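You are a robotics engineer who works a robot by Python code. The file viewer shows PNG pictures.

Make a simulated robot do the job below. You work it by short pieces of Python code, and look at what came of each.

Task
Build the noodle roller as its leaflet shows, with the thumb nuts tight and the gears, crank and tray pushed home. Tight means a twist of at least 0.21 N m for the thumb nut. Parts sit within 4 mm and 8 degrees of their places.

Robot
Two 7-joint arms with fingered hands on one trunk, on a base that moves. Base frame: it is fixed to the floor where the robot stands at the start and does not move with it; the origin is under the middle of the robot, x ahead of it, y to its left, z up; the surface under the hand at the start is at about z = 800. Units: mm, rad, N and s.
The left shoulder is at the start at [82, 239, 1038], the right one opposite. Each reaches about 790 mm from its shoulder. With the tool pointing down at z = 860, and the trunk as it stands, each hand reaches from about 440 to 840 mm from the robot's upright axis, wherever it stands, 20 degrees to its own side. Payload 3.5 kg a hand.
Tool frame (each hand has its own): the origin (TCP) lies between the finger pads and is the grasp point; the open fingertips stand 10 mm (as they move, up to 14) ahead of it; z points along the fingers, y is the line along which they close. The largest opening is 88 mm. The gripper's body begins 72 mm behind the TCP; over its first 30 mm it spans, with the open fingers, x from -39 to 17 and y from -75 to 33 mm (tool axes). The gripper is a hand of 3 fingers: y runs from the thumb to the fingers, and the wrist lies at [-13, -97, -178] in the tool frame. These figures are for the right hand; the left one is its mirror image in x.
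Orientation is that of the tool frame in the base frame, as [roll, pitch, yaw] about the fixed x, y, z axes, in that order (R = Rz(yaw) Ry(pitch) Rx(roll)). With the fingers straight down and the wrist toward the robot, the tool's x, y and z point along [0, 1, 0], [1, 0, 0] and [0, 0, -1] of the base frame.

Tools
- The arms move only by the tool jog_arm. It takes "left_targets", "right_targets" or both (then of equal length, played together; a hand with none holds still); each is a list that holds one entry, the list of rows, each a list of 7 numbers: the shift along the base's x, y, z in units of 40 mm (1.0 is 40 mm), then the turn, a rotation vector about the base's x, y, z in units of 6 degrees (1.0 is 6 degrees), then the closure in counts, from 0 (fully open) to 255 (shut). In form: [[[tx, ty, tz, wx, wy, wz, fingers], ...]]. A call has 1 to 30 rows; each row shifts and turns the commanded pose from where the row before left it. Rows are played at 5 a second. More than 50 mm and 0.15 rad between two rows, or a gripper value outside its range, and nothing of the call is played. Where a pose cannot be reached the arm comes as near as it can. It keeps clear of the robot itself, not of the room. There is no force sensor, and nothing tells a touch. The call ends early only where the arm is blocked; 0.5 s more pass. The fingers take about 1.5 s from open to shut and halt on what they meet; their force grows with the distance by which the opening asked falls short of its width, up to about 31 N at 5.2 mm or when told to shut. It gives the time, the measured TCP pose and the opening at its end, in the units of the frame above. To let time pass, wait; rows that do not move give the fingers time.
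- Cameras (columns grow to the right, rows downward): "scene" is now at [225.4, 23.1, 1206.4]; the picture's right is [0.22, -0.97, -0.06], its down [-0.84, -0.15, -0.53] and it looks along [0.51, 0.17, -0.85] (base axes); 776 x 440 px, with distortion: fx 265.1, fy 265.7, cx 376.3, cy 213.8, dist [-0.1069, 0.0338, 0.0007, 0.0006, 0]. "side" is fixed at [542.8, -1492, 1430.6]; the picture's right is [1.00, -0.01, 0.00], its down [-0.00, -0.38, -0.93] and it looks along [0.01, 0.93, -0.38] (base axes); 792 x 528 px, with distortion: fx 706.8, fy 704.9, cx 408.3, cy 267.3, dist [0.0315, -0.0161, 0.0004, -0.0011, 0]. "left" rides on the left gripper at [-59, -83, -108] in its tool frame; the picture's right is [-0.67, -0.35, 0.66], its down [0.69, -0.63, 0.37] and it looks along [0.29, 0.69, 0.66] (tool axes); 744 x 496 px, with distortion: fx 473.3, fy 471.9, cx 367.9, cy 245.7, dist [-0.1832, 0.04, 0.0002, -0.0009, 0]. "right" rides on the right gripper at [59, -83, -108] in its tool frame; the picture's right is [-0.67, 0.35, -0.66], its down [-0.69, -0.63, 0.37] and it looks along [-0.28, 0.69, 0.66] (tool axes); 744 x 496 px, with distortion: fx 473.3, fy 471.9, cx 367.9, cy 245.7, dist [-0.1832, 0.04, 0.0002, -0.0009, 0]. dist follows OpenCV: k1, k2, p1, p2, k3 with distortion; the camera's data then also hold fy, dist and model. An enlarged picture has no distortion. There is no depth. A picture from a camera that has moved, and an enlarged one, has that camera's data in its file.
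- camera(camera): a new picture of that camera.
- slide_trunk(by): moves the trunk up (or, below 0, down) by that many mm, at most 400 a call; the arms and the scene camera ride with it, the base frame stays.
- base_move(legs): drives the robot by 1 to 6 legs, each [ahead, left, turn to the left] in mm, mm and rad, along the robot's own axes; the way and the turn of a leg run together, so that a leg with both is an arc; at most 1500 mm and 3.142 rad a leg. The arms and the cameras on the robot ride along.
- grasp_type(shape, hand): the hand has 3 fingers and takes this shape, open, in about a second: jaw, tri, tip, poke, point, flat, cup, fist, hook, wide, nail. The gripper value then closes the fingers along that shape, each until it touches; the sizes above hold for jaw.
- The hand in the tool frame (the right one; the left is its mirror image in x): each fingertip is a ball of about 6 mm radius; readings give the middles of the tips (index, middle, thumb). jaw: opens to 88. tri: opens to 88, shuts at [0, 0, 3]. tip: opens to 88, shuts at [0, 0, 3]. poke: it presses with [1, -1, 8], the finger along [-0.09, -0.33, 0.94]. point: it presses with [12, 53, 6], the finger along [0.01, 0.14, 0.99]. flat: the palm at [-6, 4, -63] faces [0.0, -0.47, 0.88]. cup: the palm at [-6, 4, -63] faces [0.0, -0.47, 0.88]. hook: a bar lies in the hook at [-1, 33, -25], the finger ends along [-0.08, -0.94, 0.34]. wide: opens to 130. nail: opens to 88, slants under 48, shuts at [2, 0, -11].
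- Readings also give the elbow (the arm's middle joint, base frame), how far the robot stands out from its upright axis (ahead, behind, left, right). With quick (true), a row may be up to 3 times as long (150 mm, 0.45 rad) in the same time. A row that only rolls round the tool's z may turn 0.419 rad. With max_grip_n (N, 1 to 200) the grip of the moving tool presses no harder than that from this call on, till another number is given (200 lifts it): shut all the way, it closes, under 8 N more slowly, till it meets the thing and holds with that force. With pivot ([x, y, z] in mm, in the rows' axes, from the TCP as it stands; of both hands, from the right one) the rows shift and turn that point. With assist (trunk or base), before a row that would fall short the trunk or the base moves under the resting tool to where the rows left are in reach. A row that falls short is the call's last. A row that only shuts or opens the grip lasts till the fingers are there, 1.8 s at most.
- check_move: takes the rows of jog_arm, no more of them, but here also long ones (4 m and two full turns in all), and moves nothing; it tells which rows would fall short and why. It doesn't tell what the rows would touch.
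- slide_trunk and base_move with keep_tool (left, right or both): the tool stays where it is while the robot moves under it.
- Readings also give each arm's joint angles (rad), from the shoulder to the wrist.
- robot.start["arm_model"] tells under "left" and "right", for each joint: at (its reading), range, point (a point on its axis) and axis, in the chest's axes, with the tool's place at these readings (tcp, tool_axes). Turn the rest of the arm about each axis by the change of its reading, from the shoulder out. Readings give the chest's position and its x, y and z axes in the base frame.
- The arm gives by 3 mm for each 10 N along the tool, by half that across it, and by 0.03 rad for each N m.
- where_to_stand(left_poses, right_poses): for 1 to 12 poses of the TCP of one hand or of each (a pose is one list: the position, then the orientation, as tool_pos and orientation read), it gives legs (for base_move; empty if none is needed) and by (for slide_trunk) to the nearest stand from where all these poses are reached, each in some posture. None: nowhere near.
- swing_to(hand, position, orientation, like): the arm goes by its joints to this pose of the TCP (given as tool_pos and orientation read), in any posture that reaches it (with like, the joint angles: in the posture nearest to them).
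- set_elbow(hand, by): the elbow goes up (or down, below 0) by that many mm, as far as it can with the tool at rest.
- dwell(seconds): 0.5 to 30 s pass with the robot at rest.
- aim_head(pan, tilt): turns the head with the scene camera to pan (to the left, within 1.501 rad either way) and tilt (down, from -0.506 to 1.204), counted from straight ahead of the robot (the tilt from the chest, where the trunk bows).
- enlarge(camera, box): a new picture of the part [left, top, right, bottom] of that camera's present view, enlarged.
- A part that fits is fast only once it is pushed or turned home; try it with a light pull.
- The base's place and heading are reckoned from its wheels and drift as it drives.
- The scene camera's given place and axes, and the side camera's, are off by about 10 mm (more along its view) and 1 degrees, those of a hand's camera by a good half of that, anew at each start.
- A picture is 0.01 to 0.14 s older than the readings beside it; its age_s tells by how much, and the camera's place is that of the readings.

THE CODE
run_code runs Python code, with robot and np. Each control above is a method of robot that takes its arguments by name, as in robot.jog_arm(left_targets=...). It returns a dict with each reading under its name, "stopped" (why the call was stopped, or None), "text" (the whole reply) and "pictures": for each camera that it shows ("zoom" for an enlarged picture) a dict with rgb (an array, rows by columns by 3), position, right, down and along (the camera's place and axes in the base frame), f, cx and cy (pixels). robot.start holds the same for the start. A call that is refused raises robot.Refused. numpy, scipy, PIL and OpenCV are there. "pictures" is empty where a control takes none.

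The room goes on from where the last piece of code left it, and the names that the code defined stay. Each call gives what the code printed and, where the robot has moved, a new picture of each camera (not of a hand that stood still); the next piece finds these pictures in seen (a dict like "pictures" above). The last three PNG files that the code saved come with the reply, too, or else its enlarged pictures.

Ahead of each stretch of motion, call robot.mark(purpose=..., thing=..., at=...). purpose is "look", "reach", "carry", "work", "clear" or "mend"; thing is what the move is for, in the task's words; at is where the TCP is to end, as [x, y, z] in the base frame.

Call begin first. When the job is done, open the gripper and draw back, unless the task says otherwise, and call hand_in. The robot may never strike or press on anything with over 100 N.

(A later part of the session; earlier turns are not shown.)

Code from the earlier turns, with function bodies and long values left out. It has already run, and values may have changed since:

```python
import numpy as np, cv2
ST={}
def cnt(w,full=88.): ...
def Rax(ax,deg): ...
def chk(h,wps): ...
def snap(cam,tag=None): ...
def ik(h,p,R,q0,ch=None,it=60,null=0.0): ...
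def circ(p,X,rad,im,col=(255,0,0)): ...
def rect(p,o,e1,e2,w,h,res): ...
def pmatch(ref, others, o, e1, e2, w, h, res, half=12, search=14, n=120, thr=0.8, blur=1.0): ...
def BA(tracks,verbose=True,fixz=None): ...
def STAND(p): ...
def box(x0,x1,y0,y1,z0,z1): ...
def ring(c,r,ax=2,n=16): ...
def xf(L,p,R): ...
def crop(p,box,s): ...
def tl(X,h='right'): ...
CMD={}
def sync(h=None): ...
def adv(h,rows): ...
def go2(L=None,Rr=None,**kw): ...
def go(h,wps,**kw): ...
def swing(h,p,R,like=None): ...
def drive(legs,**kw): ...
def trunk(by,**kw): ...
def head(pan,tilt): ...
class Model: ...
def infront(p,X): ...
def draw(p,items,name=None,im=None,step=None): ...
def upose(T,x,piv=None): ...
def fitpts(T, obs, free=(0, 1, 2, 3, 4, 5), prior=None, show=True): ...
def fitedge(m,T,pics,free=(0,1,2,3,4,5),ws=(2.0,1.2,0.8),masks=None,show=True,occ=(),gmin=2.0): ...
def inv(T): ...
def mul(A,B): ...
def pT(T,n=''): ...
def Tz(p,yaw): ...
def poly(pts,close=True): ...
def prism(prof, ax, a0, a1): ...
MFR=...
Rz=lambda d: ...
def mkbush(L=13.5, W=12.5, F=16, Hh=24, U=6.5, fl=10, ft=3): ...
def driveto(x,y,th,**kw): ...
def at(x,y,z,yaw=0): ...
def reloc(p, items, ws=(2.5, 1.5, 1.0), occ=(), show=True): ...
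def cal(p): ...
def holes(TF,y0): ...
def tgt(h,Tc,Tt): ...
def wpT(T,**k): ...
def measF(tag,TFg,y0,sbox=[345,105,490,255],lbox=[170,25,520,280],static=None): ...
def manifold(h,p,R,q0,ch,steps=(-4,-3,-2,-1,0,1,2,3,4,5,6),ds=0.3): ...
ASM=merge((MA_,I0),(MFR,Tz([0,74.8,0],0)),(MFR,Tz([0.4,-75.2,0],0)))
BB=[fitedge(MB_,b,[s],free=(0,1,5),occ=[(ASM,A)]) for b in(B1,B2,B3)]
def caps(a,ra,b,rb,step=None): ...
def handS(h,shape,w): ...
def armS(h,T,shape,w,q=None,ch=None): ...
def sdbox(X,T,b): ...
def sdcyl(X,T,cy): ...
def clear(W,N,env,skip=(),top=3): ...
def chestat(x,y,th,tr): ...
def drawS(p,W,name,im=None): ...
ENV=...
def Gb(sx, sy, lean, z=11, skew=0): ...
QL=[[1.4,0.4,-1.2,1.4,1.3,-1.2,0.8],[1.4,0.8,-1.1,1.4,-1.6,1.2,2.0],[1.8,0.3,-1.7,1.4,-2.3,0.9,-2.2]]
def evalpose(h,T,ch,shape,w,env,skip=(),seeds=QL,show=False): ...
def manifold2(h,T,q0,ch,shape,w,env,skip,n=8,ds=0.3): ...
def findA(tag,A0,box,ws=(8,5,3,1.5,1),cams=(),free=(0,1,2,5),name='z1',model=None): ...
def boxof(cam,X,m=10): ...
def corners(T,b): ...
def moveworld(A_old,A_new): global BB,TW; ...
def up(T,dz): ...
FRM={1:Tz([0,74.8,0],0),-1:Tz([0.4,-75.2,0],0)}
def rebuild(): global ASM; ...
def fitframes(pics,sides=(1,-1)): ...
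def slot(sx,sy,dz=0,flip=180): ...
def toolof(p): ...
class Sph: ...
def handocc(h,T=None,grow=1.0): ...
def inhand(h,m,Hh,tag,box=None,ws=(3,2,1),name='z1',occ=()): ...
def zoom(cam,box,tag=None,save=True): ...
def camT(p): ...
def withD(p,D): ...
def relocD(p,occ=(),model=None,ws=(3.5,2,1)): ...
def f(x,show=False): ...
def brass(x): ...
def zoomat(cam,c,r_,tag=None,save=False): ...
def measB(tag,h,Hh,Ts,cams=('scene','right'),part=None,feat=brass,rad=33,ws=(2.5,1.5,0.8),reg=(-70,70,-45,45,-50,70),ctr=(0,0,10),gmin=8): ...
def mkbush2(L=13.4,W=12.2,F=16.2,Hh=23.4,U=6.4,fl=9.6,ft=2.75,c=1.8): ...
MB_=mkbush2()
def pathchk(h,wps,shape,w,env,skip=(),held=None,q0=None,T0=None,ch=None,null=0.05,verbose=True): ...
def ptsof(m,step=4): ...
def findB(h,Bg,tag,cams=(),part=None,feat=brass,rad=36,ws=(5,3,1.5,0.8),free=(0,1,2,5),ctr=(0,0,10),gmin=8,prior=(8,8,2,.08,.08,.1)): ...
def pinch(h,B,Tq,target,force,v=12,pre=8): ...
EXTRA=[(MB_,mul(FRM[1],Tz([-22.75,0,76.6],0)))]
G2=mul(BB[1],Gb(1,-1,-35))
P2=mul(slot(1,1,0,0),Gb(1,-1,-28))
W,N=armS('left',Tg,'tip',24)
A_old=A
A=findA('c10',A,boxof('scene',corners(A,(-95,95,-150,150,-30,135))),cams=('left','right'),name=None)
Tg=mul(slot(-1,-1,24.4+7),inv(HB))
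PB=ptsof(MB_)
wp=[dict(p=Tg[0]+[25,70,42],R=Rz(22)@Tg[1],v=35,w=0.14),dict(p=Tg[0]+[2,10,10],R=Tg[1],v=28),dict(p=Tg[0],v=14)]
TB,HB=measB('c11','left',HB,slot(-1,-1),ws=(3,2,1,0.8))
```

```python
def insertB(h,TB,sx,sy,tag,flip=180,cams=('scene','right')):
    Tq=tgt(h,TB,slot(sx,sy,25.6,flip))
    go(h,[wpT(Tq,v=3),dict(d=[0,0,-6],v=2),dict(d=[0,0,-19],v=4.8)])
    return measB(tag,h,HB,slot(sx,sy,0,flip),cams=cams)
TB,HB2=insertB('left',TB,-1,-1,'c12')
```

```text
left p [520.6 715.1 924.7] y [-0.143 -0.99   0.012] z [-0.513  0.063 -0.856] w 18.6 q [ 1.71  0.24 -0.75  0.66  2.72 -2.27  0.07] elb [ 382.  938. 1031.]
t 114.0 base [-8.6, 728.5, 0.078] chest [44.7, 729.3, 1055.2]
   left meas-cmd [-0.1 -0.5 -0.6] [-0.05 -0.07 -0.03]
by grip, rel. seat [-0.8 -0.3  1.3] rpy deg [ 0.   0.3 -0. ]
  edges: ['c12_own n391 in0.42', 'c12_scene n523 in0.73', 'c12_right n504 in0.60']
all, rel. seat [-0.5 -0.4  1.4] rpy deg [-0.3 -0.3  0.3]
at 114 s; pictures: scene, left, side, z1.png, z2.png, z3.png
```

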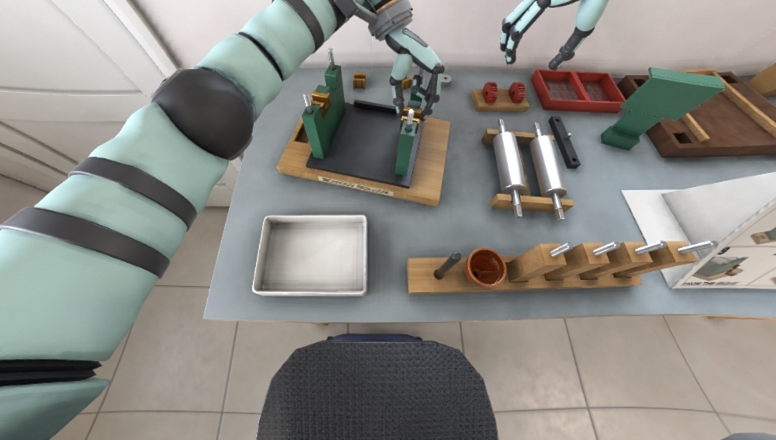

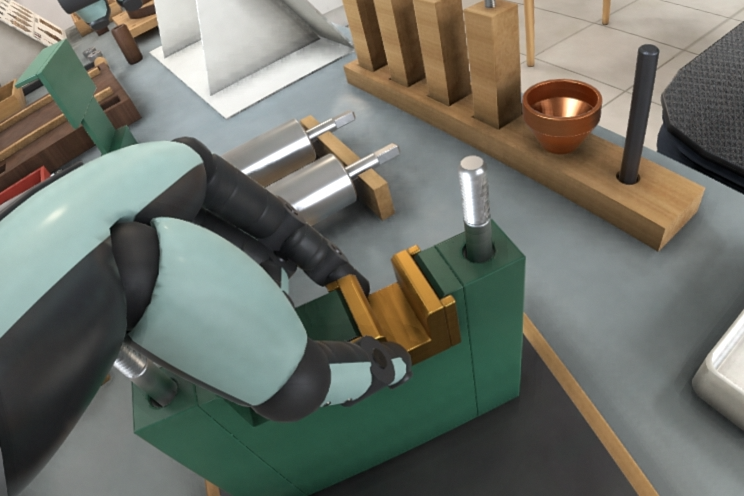

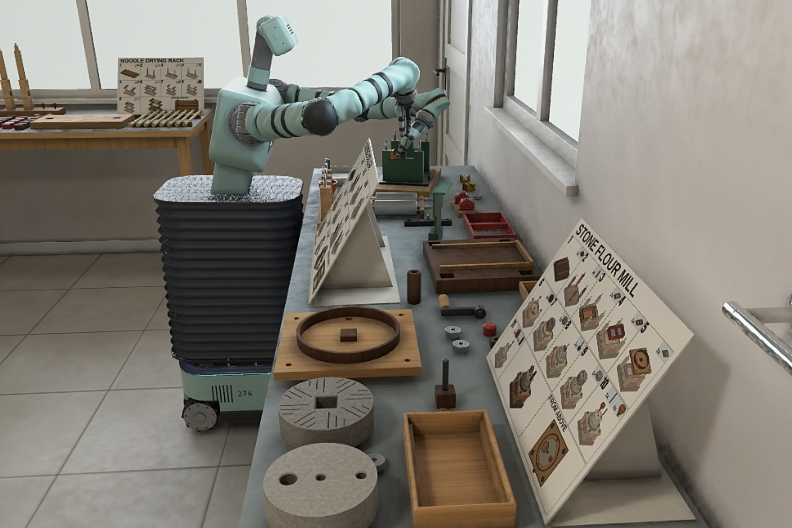

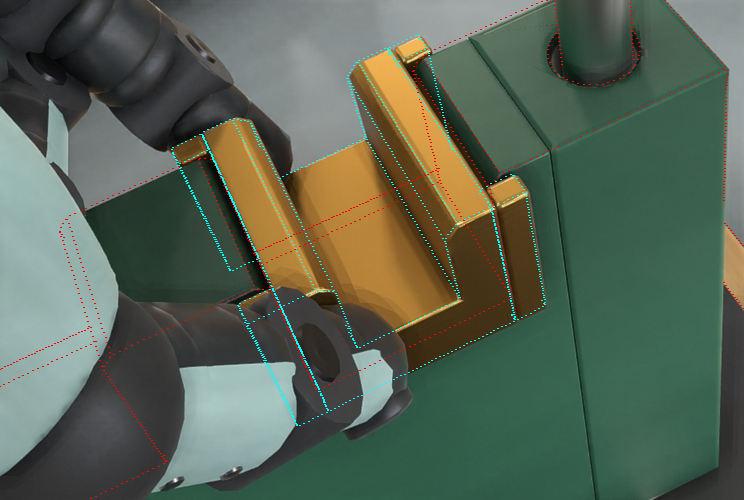

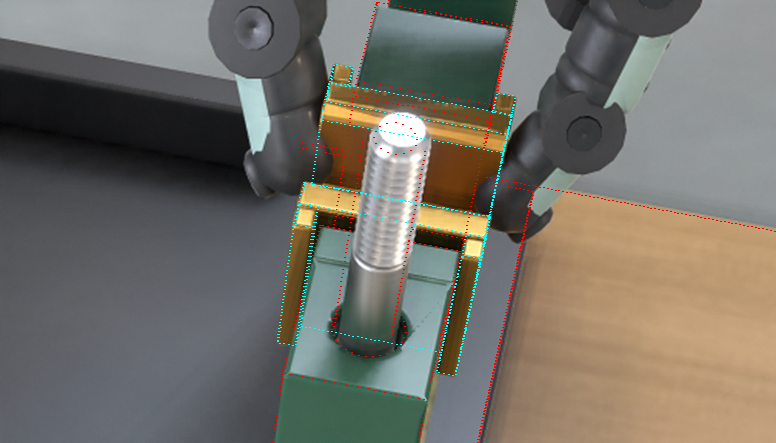

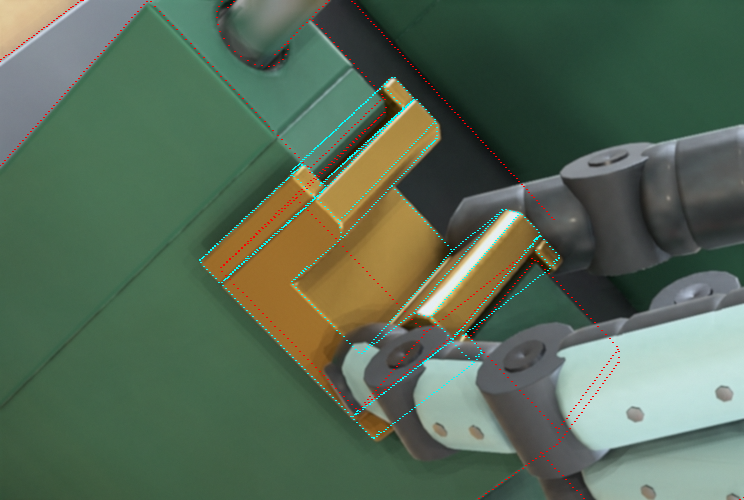

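```python
EXTRA.append((MB_,mul(FRM[-1],Tz([-22.75,0,76.6],0)))); rebuild(); ENV['B2']=(MB_,BB[1])
G2=mul(BB[1],Gb(1,-1,-33,z=11.5)); pT(G2); p0,R0=CMD['left']
wp=[dict(d=[0,0,-0.8]),dict(g=cnt(40),gnow=True),dict(d=[0,0,30],v=15),dict(p=p0+[30,40,70],R=Rax([0,1,0],-16)@Rz(6)@R0,v=30,w=0.14),dict(p=G2[0]+[-45,10,170],R=G2[1],v=35,w=0.14),dict(p=G2[0]+[0,0,110],v=35),dict(p=G2[0]+[0,0,32],v=28),dict(p=G2[0])]
pathchk('left',wp[2:],'tip',40,{k:v for k,v in ENV.items() if k!='B2'},[('table',['itip','ttip'])]); r=chk('left',wp)
```

```text
[748.  827.3 814.4] rpy deg [180.  -33.    0.2]
  wp 0 [521. 716. 955.] (6.9, 'asm', 'ttip')  m 0.09 e 0 [ 1.75  0.24 -0.71  0.63  2.77 -2.35  0.15] [ 387.  930. 1048.]
  wp 1 [551. 756. 995.] (23.5, 'asm', 'itip')  m 0.15 e 0 [ 1.71  0.42 -0.6   0.95  2.51 -2.19  0.12] [ 388.  988. 1051.]
  wp 2 [703. 837. 984.] (33.9, 'asm', 'ttip')  m 0.42 e 0 [ 1.53  0.48 -0.35  1.04  1.68 -1.62 -0.76] [ 378. 1026. 1009.]
  wp 3 [748. 827. 924.] (49.8, 'asm', 'cam')  m 0.58 e 0 [ 1.62  0.34 -0.33  0.61  1.59 -1.42 -1.12] [ 386.  980. 1022.]
  wp 4 [748. 827. 846.] (34.9, 'asm', 'forearm')  m 0.52 e 0 [ 1.51  0.29 -0.33  0.56  1.54 -1.28 -1.28] [379. 975. 986.]
  wp 5 [748. 827. 814.] (13.6, 'table', 'index')  m 0.44 e 0 [ 1.5   0.26 -0.32  0.47  1.53 -1.21 -1.39] [378. 967. 980.]
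left 10 rows: every row is in reach
left fingertips at the last pose, as now bent (base frame): [[750.0, 811.0, 813.0], [728.0, 829.0, 860.0], [750.0, 844.0, 813.0]]
at 114 s; pictures: scene, side
```

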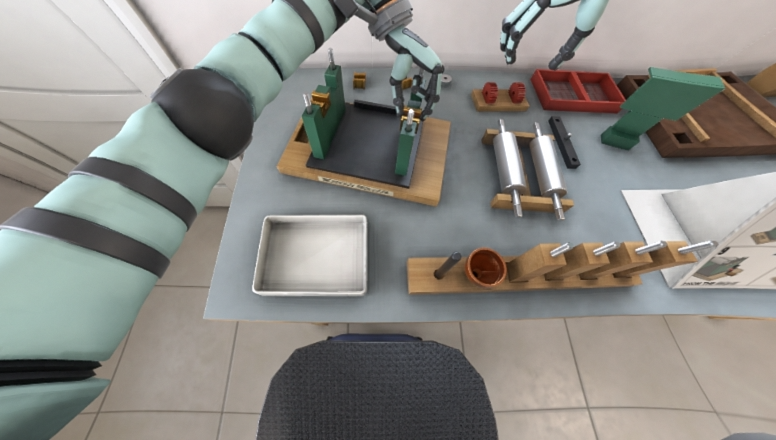

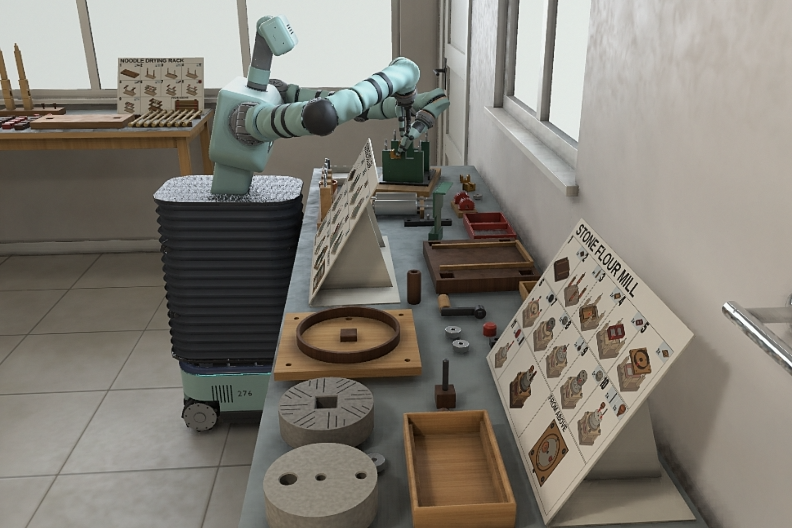

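```python
G2=mul(BB[1],Gb(1,-1,-37,z=11.5))
wp=wp[:4]+[dict(p=G2[0]+[-40,10,170],R=G2[1],v=35,w=0.14),dict(p=G2[0]+[0,0,110],v=35),dict(p=G2[0]+[0,0,32],v=28),dict(p=G2[0])]
pathchk('left',wp[2:],'tip',40,{k:v for k,v in ENV.items() if k!='B2'},[('table',['itip','ttip'])]); r=chk('left',wp)
if 'every row' in r['text']:
    robot.mark(purpose='clear',thing='second bushing',at=[521,716,955]); go('left',wp[:3])
    robot.mark(purpose='reach',thing='third bushing',at=[float(x) for x in G2[0]]); go('left',wp[3:7])
    B,Tq=findB('left',BB[1],'c13',cams=('scene',))
```

```text
wp 0 [521. 716. 955.] (6.9, 'asm', 'ttip')  m 0.09 e 0 [ 1.75  0.24 -0.71  0.63  2.77 -2.35  0.15] [ 387.  930. 1048.]
  wp 1 [551. 756. 995.] (23.5, 'asm', 'itip')  m 0.15 e 0 [ 1.71  0.42 -0.6   0.95  2.51 -2.19  0.12] [ 388.  988. 1051.]
  wp 2 [708. 837. 984.] (34.9, 'asm', 'ttip')  m 0.42 e 0 [ 1.5   0.48 -0.34  1.09  1.62 -1.56 -0.81] [ 375. 1029.  999.]
  wp 3 [748. 827. 924.] (46.2, 'asm', 'cam')  m 0.72 e 0 [ 1.54  0.36 -0.33  0.76  1.54 -1.38 -1.11] [ 381.  992. 1001.]
  wp 4 [748. 827. 846.] (29.7, 'asm', 'ring')  m 0.67 e 0 [ 1.43  0.31 -0.33  0.71  1.48 -1.23 -1.26] [372. 987. 965.]
  wp 5 [748. 827. 814.] (13.2, 'table', 'index')  m 0.61 e 0 [ 1.41  0.28 -0.33  0.64  1.47 -1.17 -1.36] [369. 982. 955.]
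left 10 rows: every row is in reach
left fingertips at the last pose, as now bent (base frame): [[750.0, 811.0, 812.0], [724.0, 829.0, 858.0], [749.0, 844.0, 813.0]]
left p [519.4 716.2 955.3] y [-0.143 -0.99   0.012] z [-0.513  0.063 -0.856] w 40.1 q [ 1.76  0.26 -0.75  0.66  2.78 -2.31  0.14] elb [ 382.  937. 1050.]
t 116.2 base [-8.6, 728.5, 0.078] chest [44.6, 729.3, 1055.2]
   left meas-cmd [-1.3  0.6  0.8] [-0.05 -0.07 -0.03]
left p [748.  827.7 844.9] y [ 0.002 -1.    -0.   ] z [ 0.604  0.002 -0.797] w 40.1 q [ 1.43  0.32 -0.36  0.73  1.5  -1.22 -1.25] elb [368. 991. 966.]
t 120.8 base [-8.6, 728.5, 0.078] chest [42.9, 730.9, 1058.0]
   left meas-cmd [ 0.1  0.4 -1.4] [ 0.03 -0.13 -0.09]
  edges: ['c13_own n482 in0.83', 'c13_scene n425 in0.59']
part [741.  826.6 797.6] rpy deg [0.  0.  1.2]
   tips in part [[9.6, -26.2, 45.1], [-10.3, 3.6, 83.0], [9.7, 27.6, 46.4]]
at 121 s; pictures: scene, left, side, z1.png, z2.png
```

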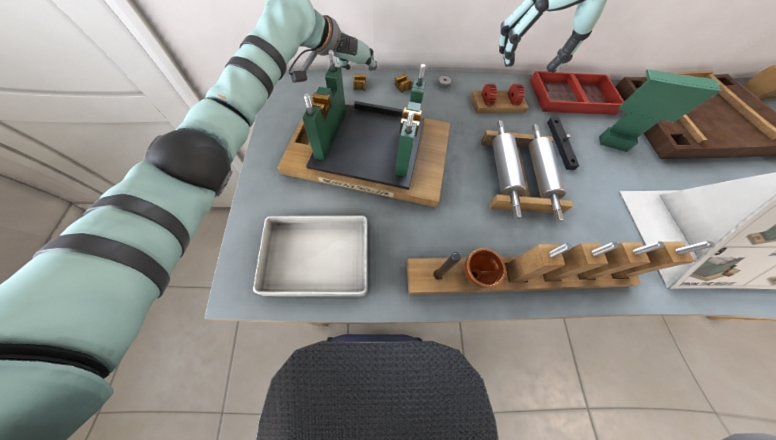

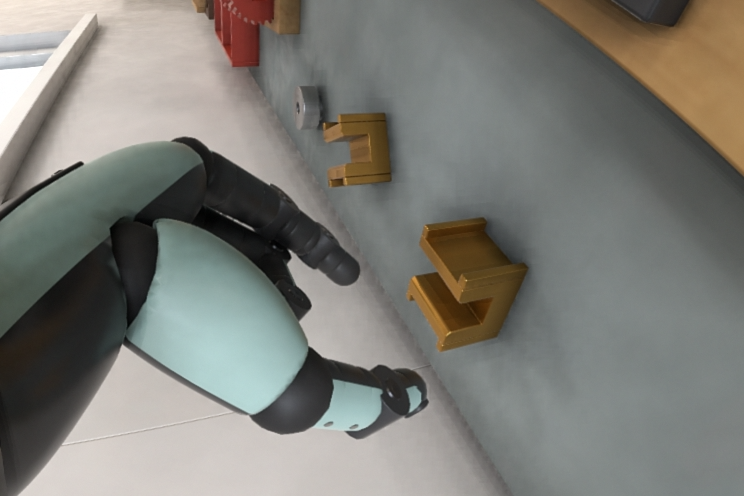

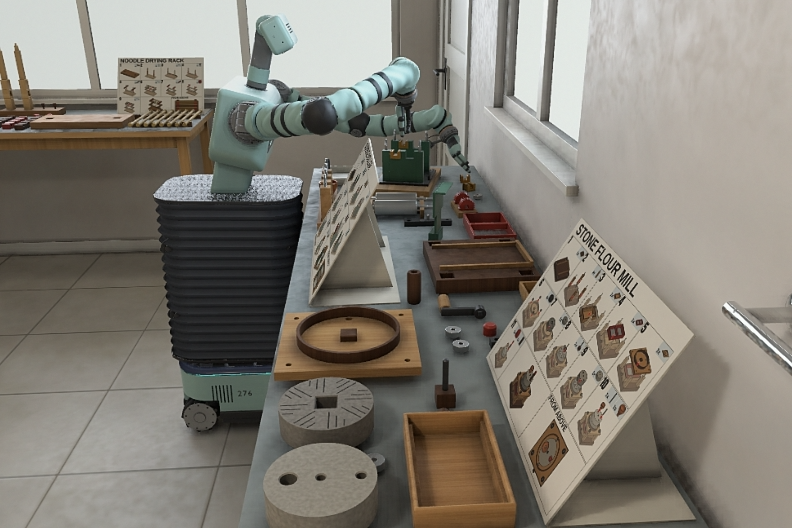

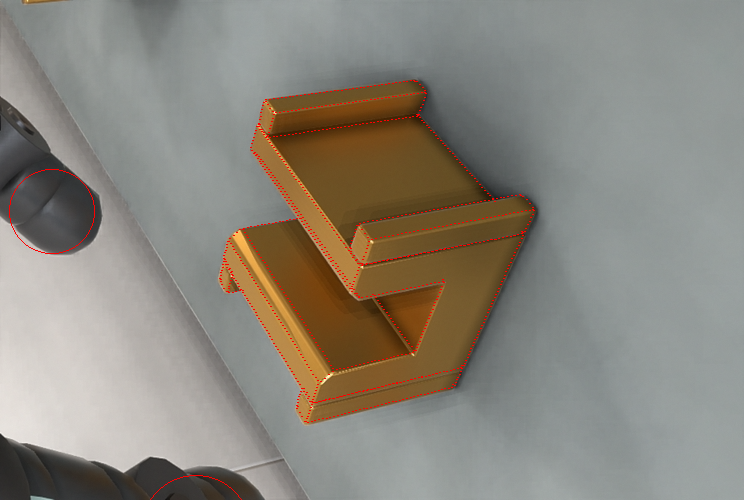

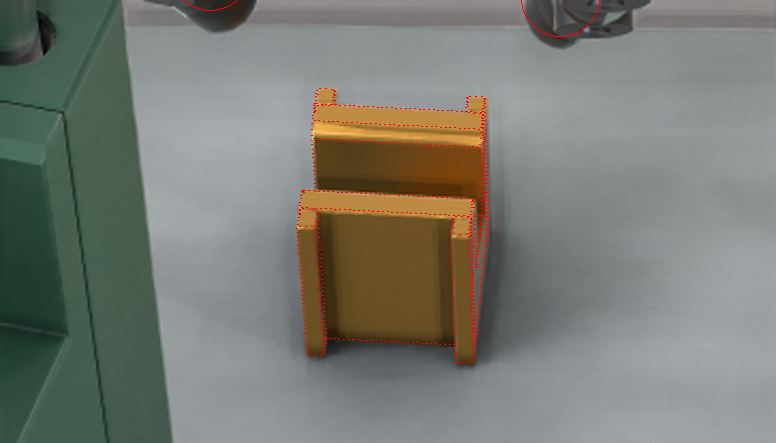

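```python
pinch('left',B,Tq,(10.0,0,12),28)
HB=inhand('left',MB_,mul(inv(toolof(snap('left'))),B),'c14_b',[280,220,480,440],ws=(2,1),name=None)
ft=np.array(ST['left_fingertips'])
if 30<ft[0,1]-ft[2,1]<38:
    robot.mark(purpose='carry',thing='third bushing',at=[float(x) for x in slot(1,1,12)[0]])
    go('left',[dict(d=[0,0,20],v=10),dict(d=[0,0,90],v=30),dict(d=[-50,10,70],v=32)])
    HB=inhand('left',MB_,mul(HB,(np.zeros(3),np.eye(3))),'c15_b',[280,220,480,440],ws=(4,3,2,1))
    ENV.pop('B2'); Tg=mul(slot(1,1,24.4+7,0),inv(HB)); pT(Tg)
    wp=[dict(p=Tg[0]+[10,0,50],R=Tg[1],v=35,w=0.14),dict(p=Tg[0]+[-3,0,12],v=20),dict(p=Tg[0],v=14)]
    pathchk('left',wp,'tip',22,ENV,held=(PB,HB)); r=chk('left',wp+[dict(d=[0,0,-32])])
```

```text
d [  0.3  -0.7 -33.8]
left p [749.8 826.5 810.2] y [ 0.003 -1.     0.   ] z [ 0.604  0.001 -0.797] w 18.8 q [ 1.41  0.28 -0.35  0.64  1.49 -1.15 -1.36] elb [364. 986. 958.]
t 123.5 base [-8.6, 728.5, 0.078] chest [43.0, 731.0, 1057.9]
   left meas-cmd [ 1.6 -0.1 -2.4] [-0.03 -0.13 -0.08]
[[0.3, 13.5, 3.5], [6.8, -3.5, -43.8], [-0.2, -19.2, 1.8]]
  edges: ['c14_b n543 in0.45']
t=123.5 in hand [-15.9  -1.1   5. ] rpy deg [-173.8  -38.5   -5.2]
   world [739.8 829.3 798.1] rpy deg [2.9 1.4 4.2]
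   tips in part [[10.6, -14.8, 12.1], [-12.6, 6.0, 52.1], [11.5, 18.0, 11.4]]
left p [699.  836.  988.7] y [ 0.003 -1.    -0.   ] z [ 0.604  0.002 -0.797] w 17.5 q [ 1.49  0.51 -0.38  1.17  1.64 -1.56 -0.75] elb [ 370. 1037. 1004.]
t 125.7 base [-8.6, 728.5, 0.078] chest [43.1, 730.6, 1056.4]
   left meas-cmd [ 0.8 -0.6 -3.9] [ 0.03 -0.13 -0.04]
  edges: ['c15_b n540 in0.57']
t=125.7 in hand [-18.4  -2.8   1.4] rpy deg [178.8 -33.5   0.2]
   world [686.4 839.6 976.7] rpy deg [-1.  -3.8  0. ]
   tips in part [[16.3, -18.2, 8.9], [-6.7, -1.0, 55.6], [14.8, 15.6, 9.4]]
 [592.2 854.2 951.2] rpy deg [-178.8  -33.5   -9. ]
  wp 0 [ 602.  854. 1001.] (29.4, 'asm', 'itip') (20.6, 'asm', 'part') m 0.92 e 0 [ 1.37  0.7  -0.38  1.56  1.94 -1.74 -0.55] [ 346. 1100.  987.]
  wp 1 [589. 854. 963.] (12.6, 'asm', 'ttip') (12.9, 'asm', 'part') m 0.86 e 0 [ 1.26  0.7  -0.38  1.66  1.88 -1.69 -0.56] [ 332. 1110.  959.]
  wp 2 [592. 854. 951.] (10.9, 'asm', 'ttip') (8.0, 'asm', 'part') m 0.86 e 0 [ 1.24  0.69 -0.38  1.65  1.85 -1.67 -0.59] [ 329. 1108.  952.]
left 4 rows: every row is in reach
left fingertips at the last pose, as now bent (base frame): [[591.0, 840.0, 920.0], [571.0, 859.0, 967.0], [595.0, 872.0, 921.0]]
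at 126 s; pictures: scene, left, side, z1.png
```

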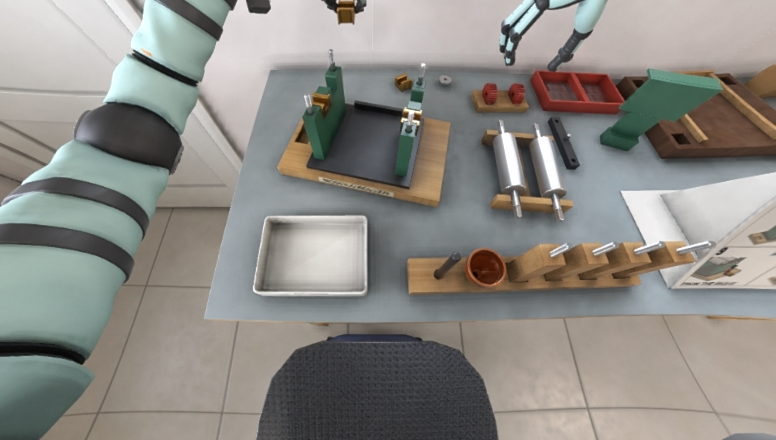

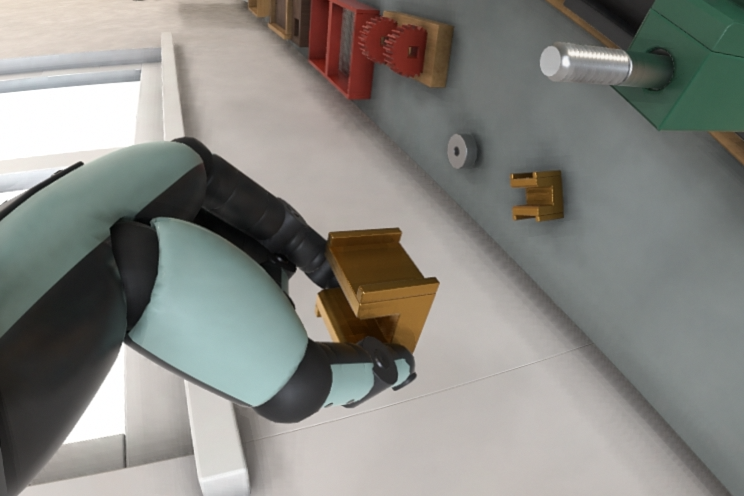

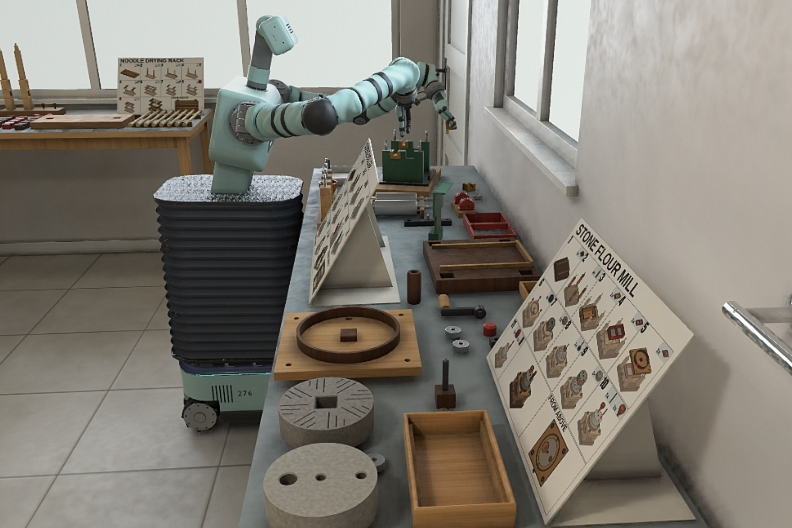

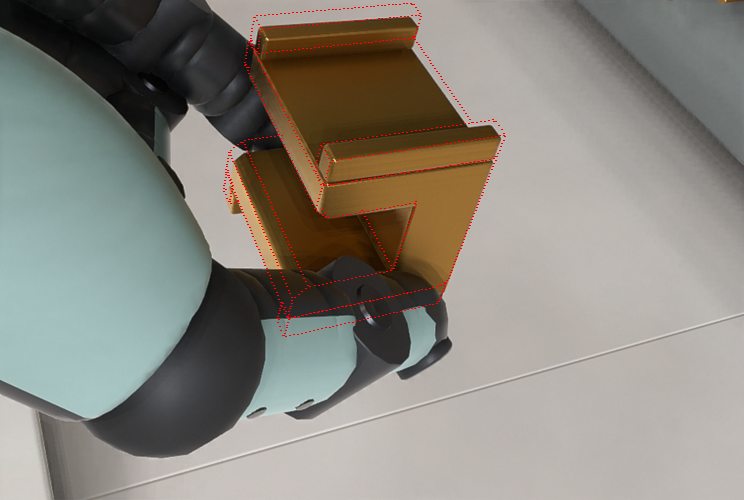

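```python
def inhandB(h,sx,sy,lean,tag,z=12):
    ft=np.array(ST[h+'_fingertips']); G=Gb(sx,sy,lean,z); H0=inv(G); mid=ft[[0,2]].mean(0); H0=(H0[0]+mid-(H0[0]+H0[1]@[sx*10.3,0,z]),H0[1])
    a=zoom(h,[280,200,480,420],tag,False); Tq=toolof(a)
    T=fitedge(MB_,mul(Tq,H0),[a],ws=(3,2,1,0.7),occ=[handocc(h,Tq)],feat=brass,gmin=8,prior=(.7,.7,.7,.03,.03,.03)); H2=mul(inv(Tq),T); pT(H2,'in hand'); print('   tips in part',((ft-H2[0])@H2[1]).round(1).tolist())
    draw(a,[(MB_,T)],'z1'); return H2
HB=inhandB('left',1,-1,-31,'c15_b')
Tg=mul(slot(1,1,24.4+7,0),inv(HB)); pT(Tg)
wp=[dict(p=Tg[0]+[10,0,50],R=Tg[1],v=35,w=0.14),dict(p=Tg[0]+[-3,0,12],v=20),dict(p=Tg[0],v=14)]
pathchk('left',wp,'tip',22,ENV,held=(PB,HB));
```

```text
edges: ['c15_b n388 in0.88']
in hand [-16.2  -0.9   4.9] rpy deg [-178.6  -32.4   -3.4]
   tips in part [[11.8, -16.9, 10.5], [-9.3, 1.9, 57.5], [12.1, 16.9, 10.7]]
 [588.8 856.1 952.7] rpy deg [-179.5  -32.4  -11.7]
  wp 0 [ 599.  856. 1003.] (29.8, 'asm', 'itip') (20.0, 'asm', 'part') m 0.85 e 0 [ 1.37  0.7  -0.37  1.53  2.01 -1.78 -0.59] [ 347. 1100.  990.]
  wp 1 [586. 856. 965.] (15.7, 'asm', 'ttip') (12.9, 'asm', 'part') m 0.87 e 0 [ 1.26  0.7  -0.37  1.63  1.95 -1.72 -0.6 ] [ 332. 1110.  961.]
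  wp 2 [589. 856. 953.] (13.7, 'asm', 'ttip') (8.0, 'asm', 'part') m 0.89 e 0 [ 1.24  0.69 -0.37  1.62  1.93 -1.71 -0.63] [ 330. 1108.  954.]
at 126 s; pictures: z1.png
```

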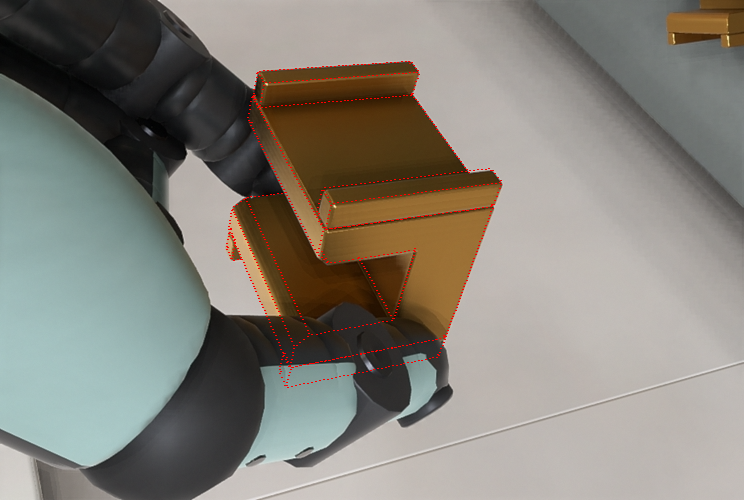

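```python
go('left',wp)
TB,HB=measB('c16','left',HB,slot(1,1,0,0),ws=(3,2,1,0.8))
```

```text
left p [588.6 856.2 949.9] y [-0.201 -0.98  -0.006] z [ 0.526 -0.102 -0.845] w 17.5 q [ 1.24  0.69 -0.36  1.63  1.93 -1.72 -0.62] elb [ 329. 1110.  954.]
t 128.1 base [-8.6, 728.5, 0.078] chest [42.6, 730.9, 1056.4]
   left meas-cmd [-0.2  0.1 -2.8] [-0.08  0.03 -0.14]
by grip, rel. seat [-0.3  1.6 31. ] rpy deg [-0.1  0.2 -0.1]
  edges: ['c16_own n386 in0.82', 'c16_scene n264 in0.62', 'c16_right n235 in0.70']
all, rel. seat [-0.3  1.5 30.8] rpy deg [-0.7 -0.5 -0.2]
at 128 s; pictures: scene, left, side, z1.png, z2.png, z3.png
```

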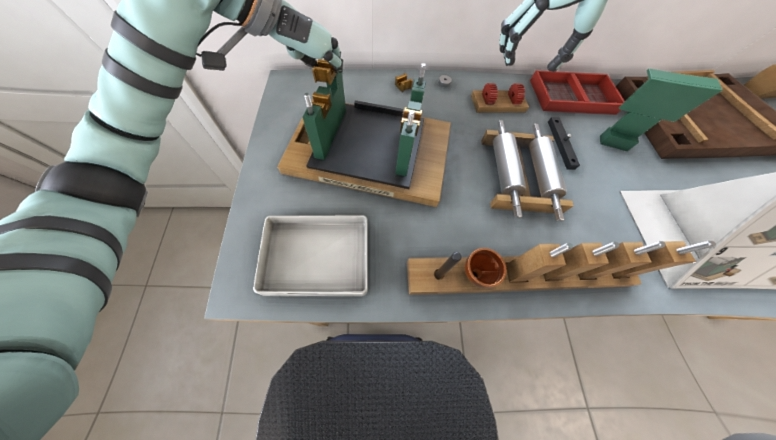

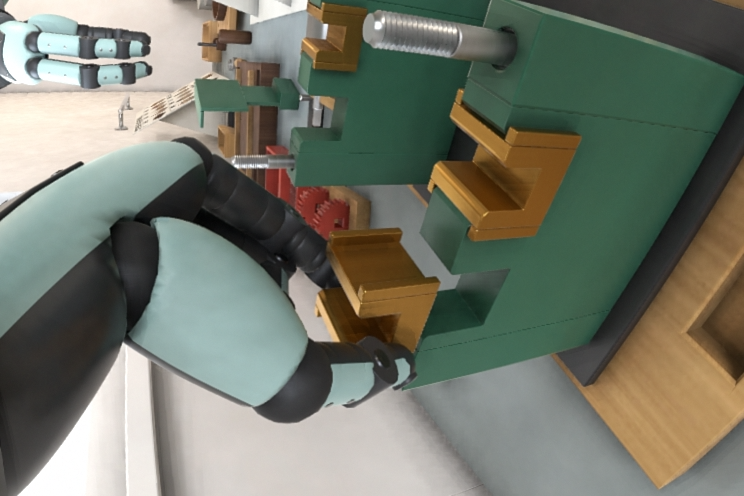

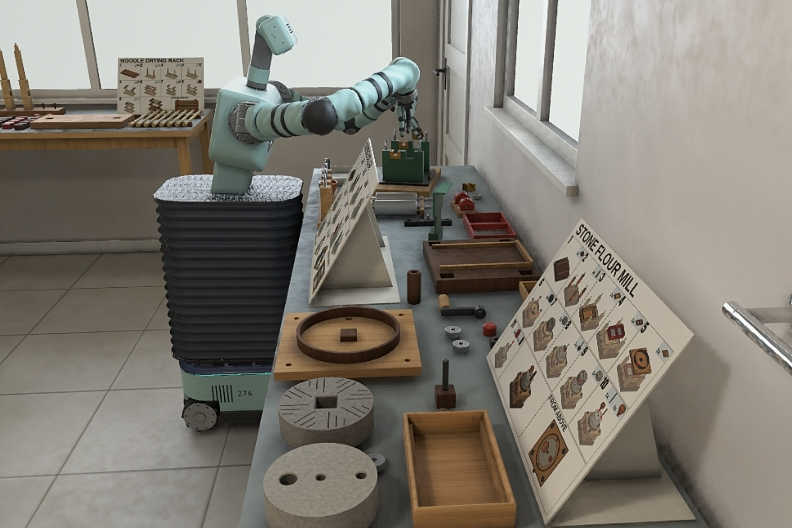

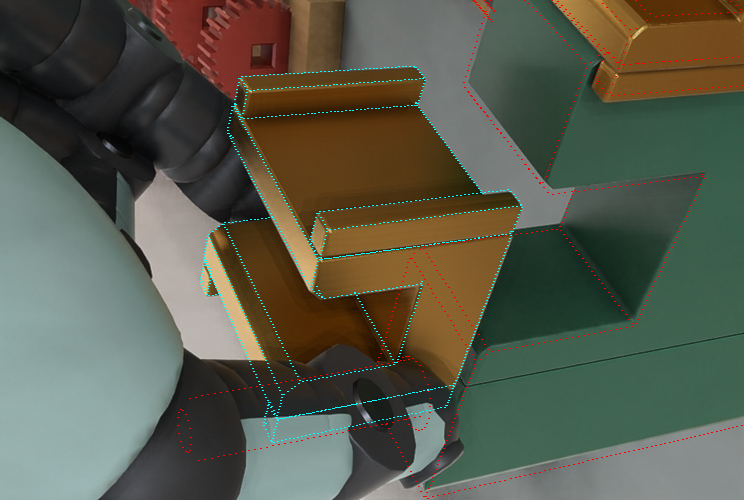

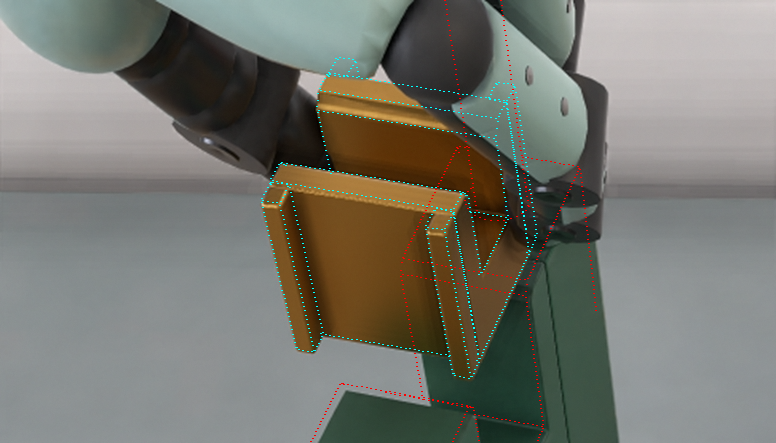

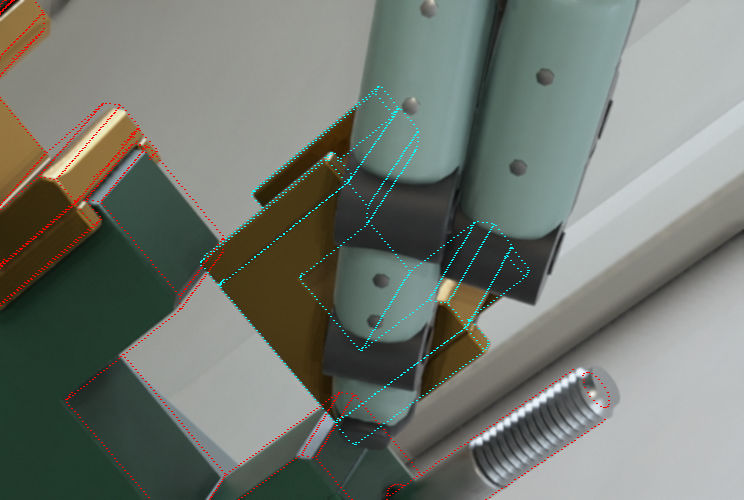

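```python
def green(x): return 255*np.clip(((x[...,1]-x[...,0])/(x[...,0]+x[...,1]+12)-0.03)/0.15,0,1).astype(np.float32)
def measB(tag,h,Hh,sx,sy,flip,cams=('scene','right'),ws=(2.5,1.5,0.8),rad=40):
    part=MB_; Ts=slot(sx,sy,0,flip); fo=snap(h,tag+'_full'); Tq=toolof(fo); T0=mul(Tq,Hh); ho=handocc(h,Tq)
    Do=relocD(fo,[(part,T0),ho]); T0=mul(Do,T0); ho=(ho[0],mul(Do,Tq)); c=(T0[0]+Ts[0])/2+[0,0,10]
    pics=[withD(zoomat(h,c,rad,tag+'_own'),Do)]
    for cam in cams:
        D=relocD(zoom(cam,boxof(cam,corners(Ts,(-70,70,-45,45,-50,70)),4),tag+'_w'+cam,False),[(part,T0),ho]); pics.append(withD(zoomat(cam,c,rad*1.15,tag+'_'+cam),D))
    T2=fitedge(part,T0,pics,ws=ws,occ=[ho,(ASM,A)],feat=brass,gmin=8); pT(mul(inv(Ts),T2),'rel. model seat')
    TF=fitedge(MFR,mul(A,FRM[sy]),pics,free=(0,1,2,5),ws=(1.5,0.8),occ=[ho,(ASM,A),(part,T2)],prior=(1,1,1,.01,.01,.01)); Ts=mul(TF,Tz([sx*22.75,0,76.6],flip)); pT(mul(inv(Ts),T2),'rel. seen seat')
    for i,q in enumerate(pics): draw(q,[(MFR,TF),(part,T2)],'z%d'%(i+1))
    return T2,mul(inv(ho[1]),T2),Ts
def insertB(h,TB,Ts):
    Tq=tgt(h,TB,up(Ts,25.8))
    go(h,[wpT(Tq,v=3),dict(d=[0,0,-6],v=2),dict(d=[0,0,-19.3],v=4.8)])
TB,HB,Ts=measB('c16','left',HB,1,1,0)
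e=mul(inv(Ts),TB)
if np.abs(e[0][:2]).max()<3:
    insertB('left',TB,Ts); TB,HB2,Ts=measB('c17','left',HB,1,1,0)
```

```text
edges: ['c16_own n349 in0.85', 'c16_scene n220 in0.58', 'c16_right n204 in0.59']
rel. model seat [-0.2  1.4 30.8] rpy deg [-0.7 -0.4 -0.3]
  edges: ['c16_own n181 in0.59', 'c16_scene n225 in0.61', 'c16_right n304 in0.66']
rel. seen seat [-0.   2.1 31.4] rpy deg [-0.7 -0.4  0.9]
left p [590.  854.6 921.2] y [-0.211 -0.977 -0.015] z [ 0.523 -0.1   -0.847] w 17.5 q [ 1.18  0.65 -0.36  1.64  1.87 -1.7  -0.67] elb [ 317. 1102.  933.]
t 130.6 base [-8.6, 728.5, 0.08] chest [42.3, 730.8, 1057.3]
   left meas-cmd [ 1.5  1.  -0.5] [-0.36 -0.16  0.12]
  edges: ['c17_own n296 in0.78', 'c17_scene n228 in0.58', 'c17_right n134 in0.60']
rel. model seat [ 0.1 -0.6  1. ] rpy deg [ 0.9 -0.6 -2.1]
  edges: ['c17_own n113 in0.65', 'c17_scene n150 in0.70', 'c17_right n199 in0.52']
rel. seen seat [0.  0.2 1.7] rpy deg [ 0.9 -0.6 -1.4]
at 131 s; pictures: scene, left, side, z1.png, z2.png, z3.png
```

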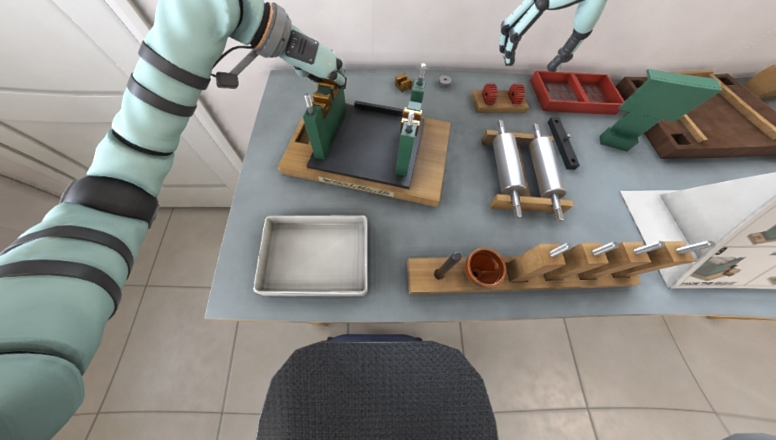

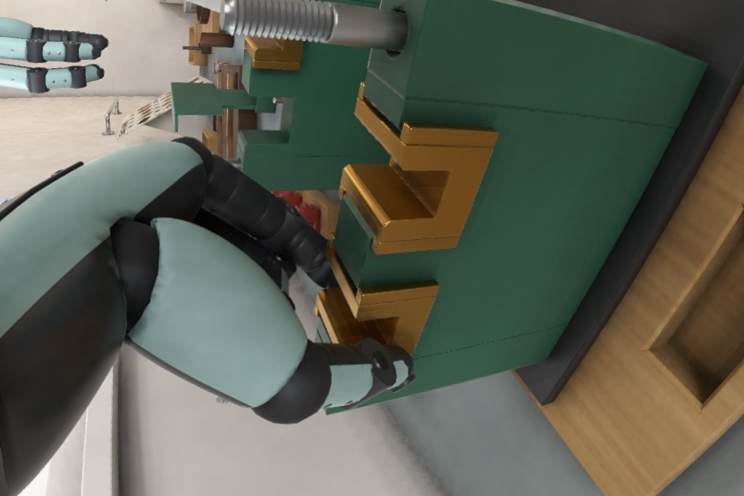

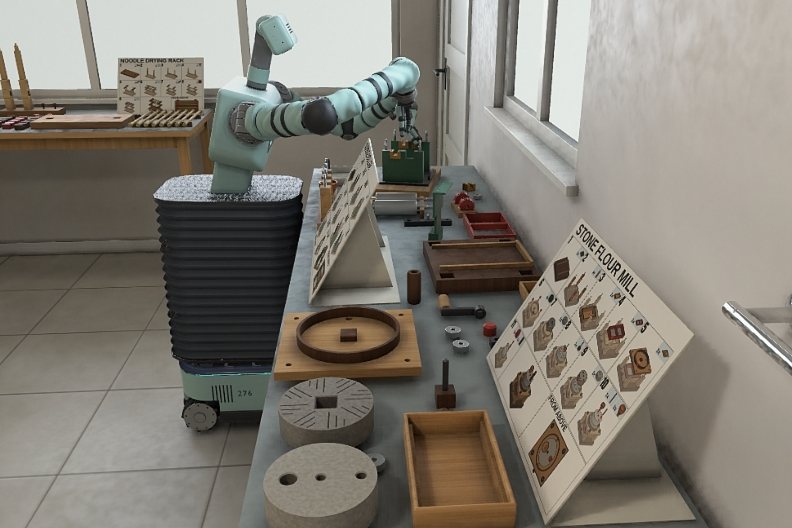

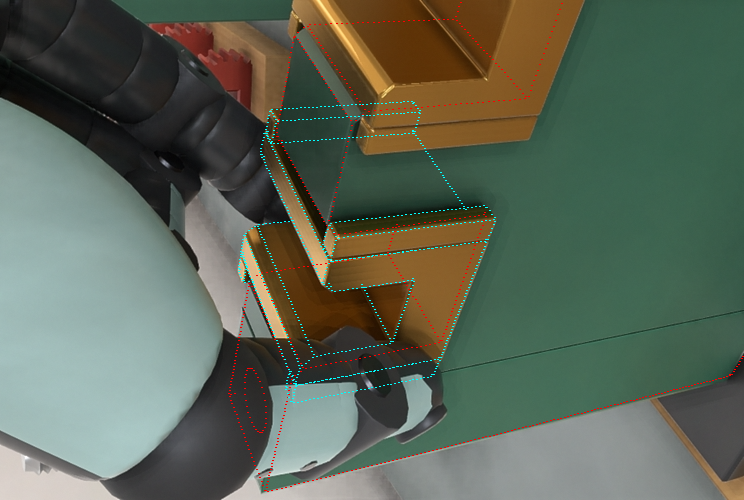

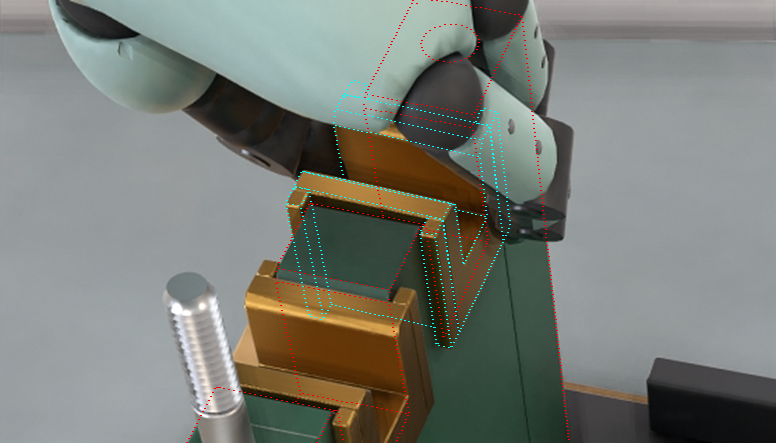

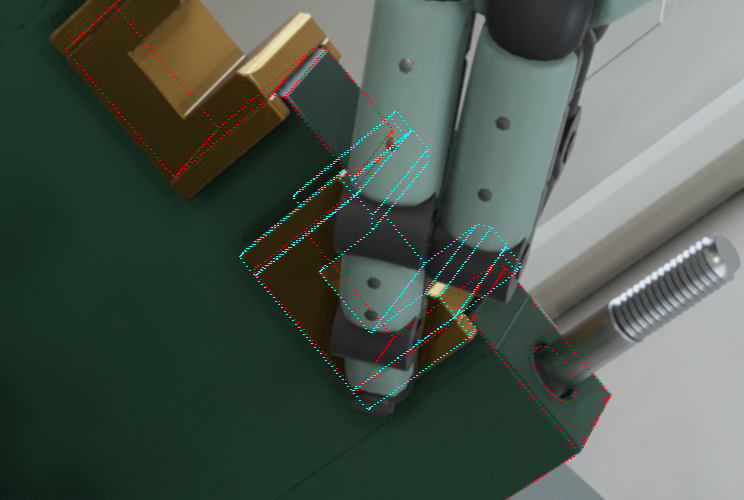

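```python
zoom('scene',[470,112,585,225],'r0_s'); zoom('side',[365,185,480,230],'r0_d'); zoomat('scene',np.array([703,505,835.]),60,'r0_g',True);
```

```text
at 131 s; pictures: r0_s.png, r0_d.png, r0_g.png
```

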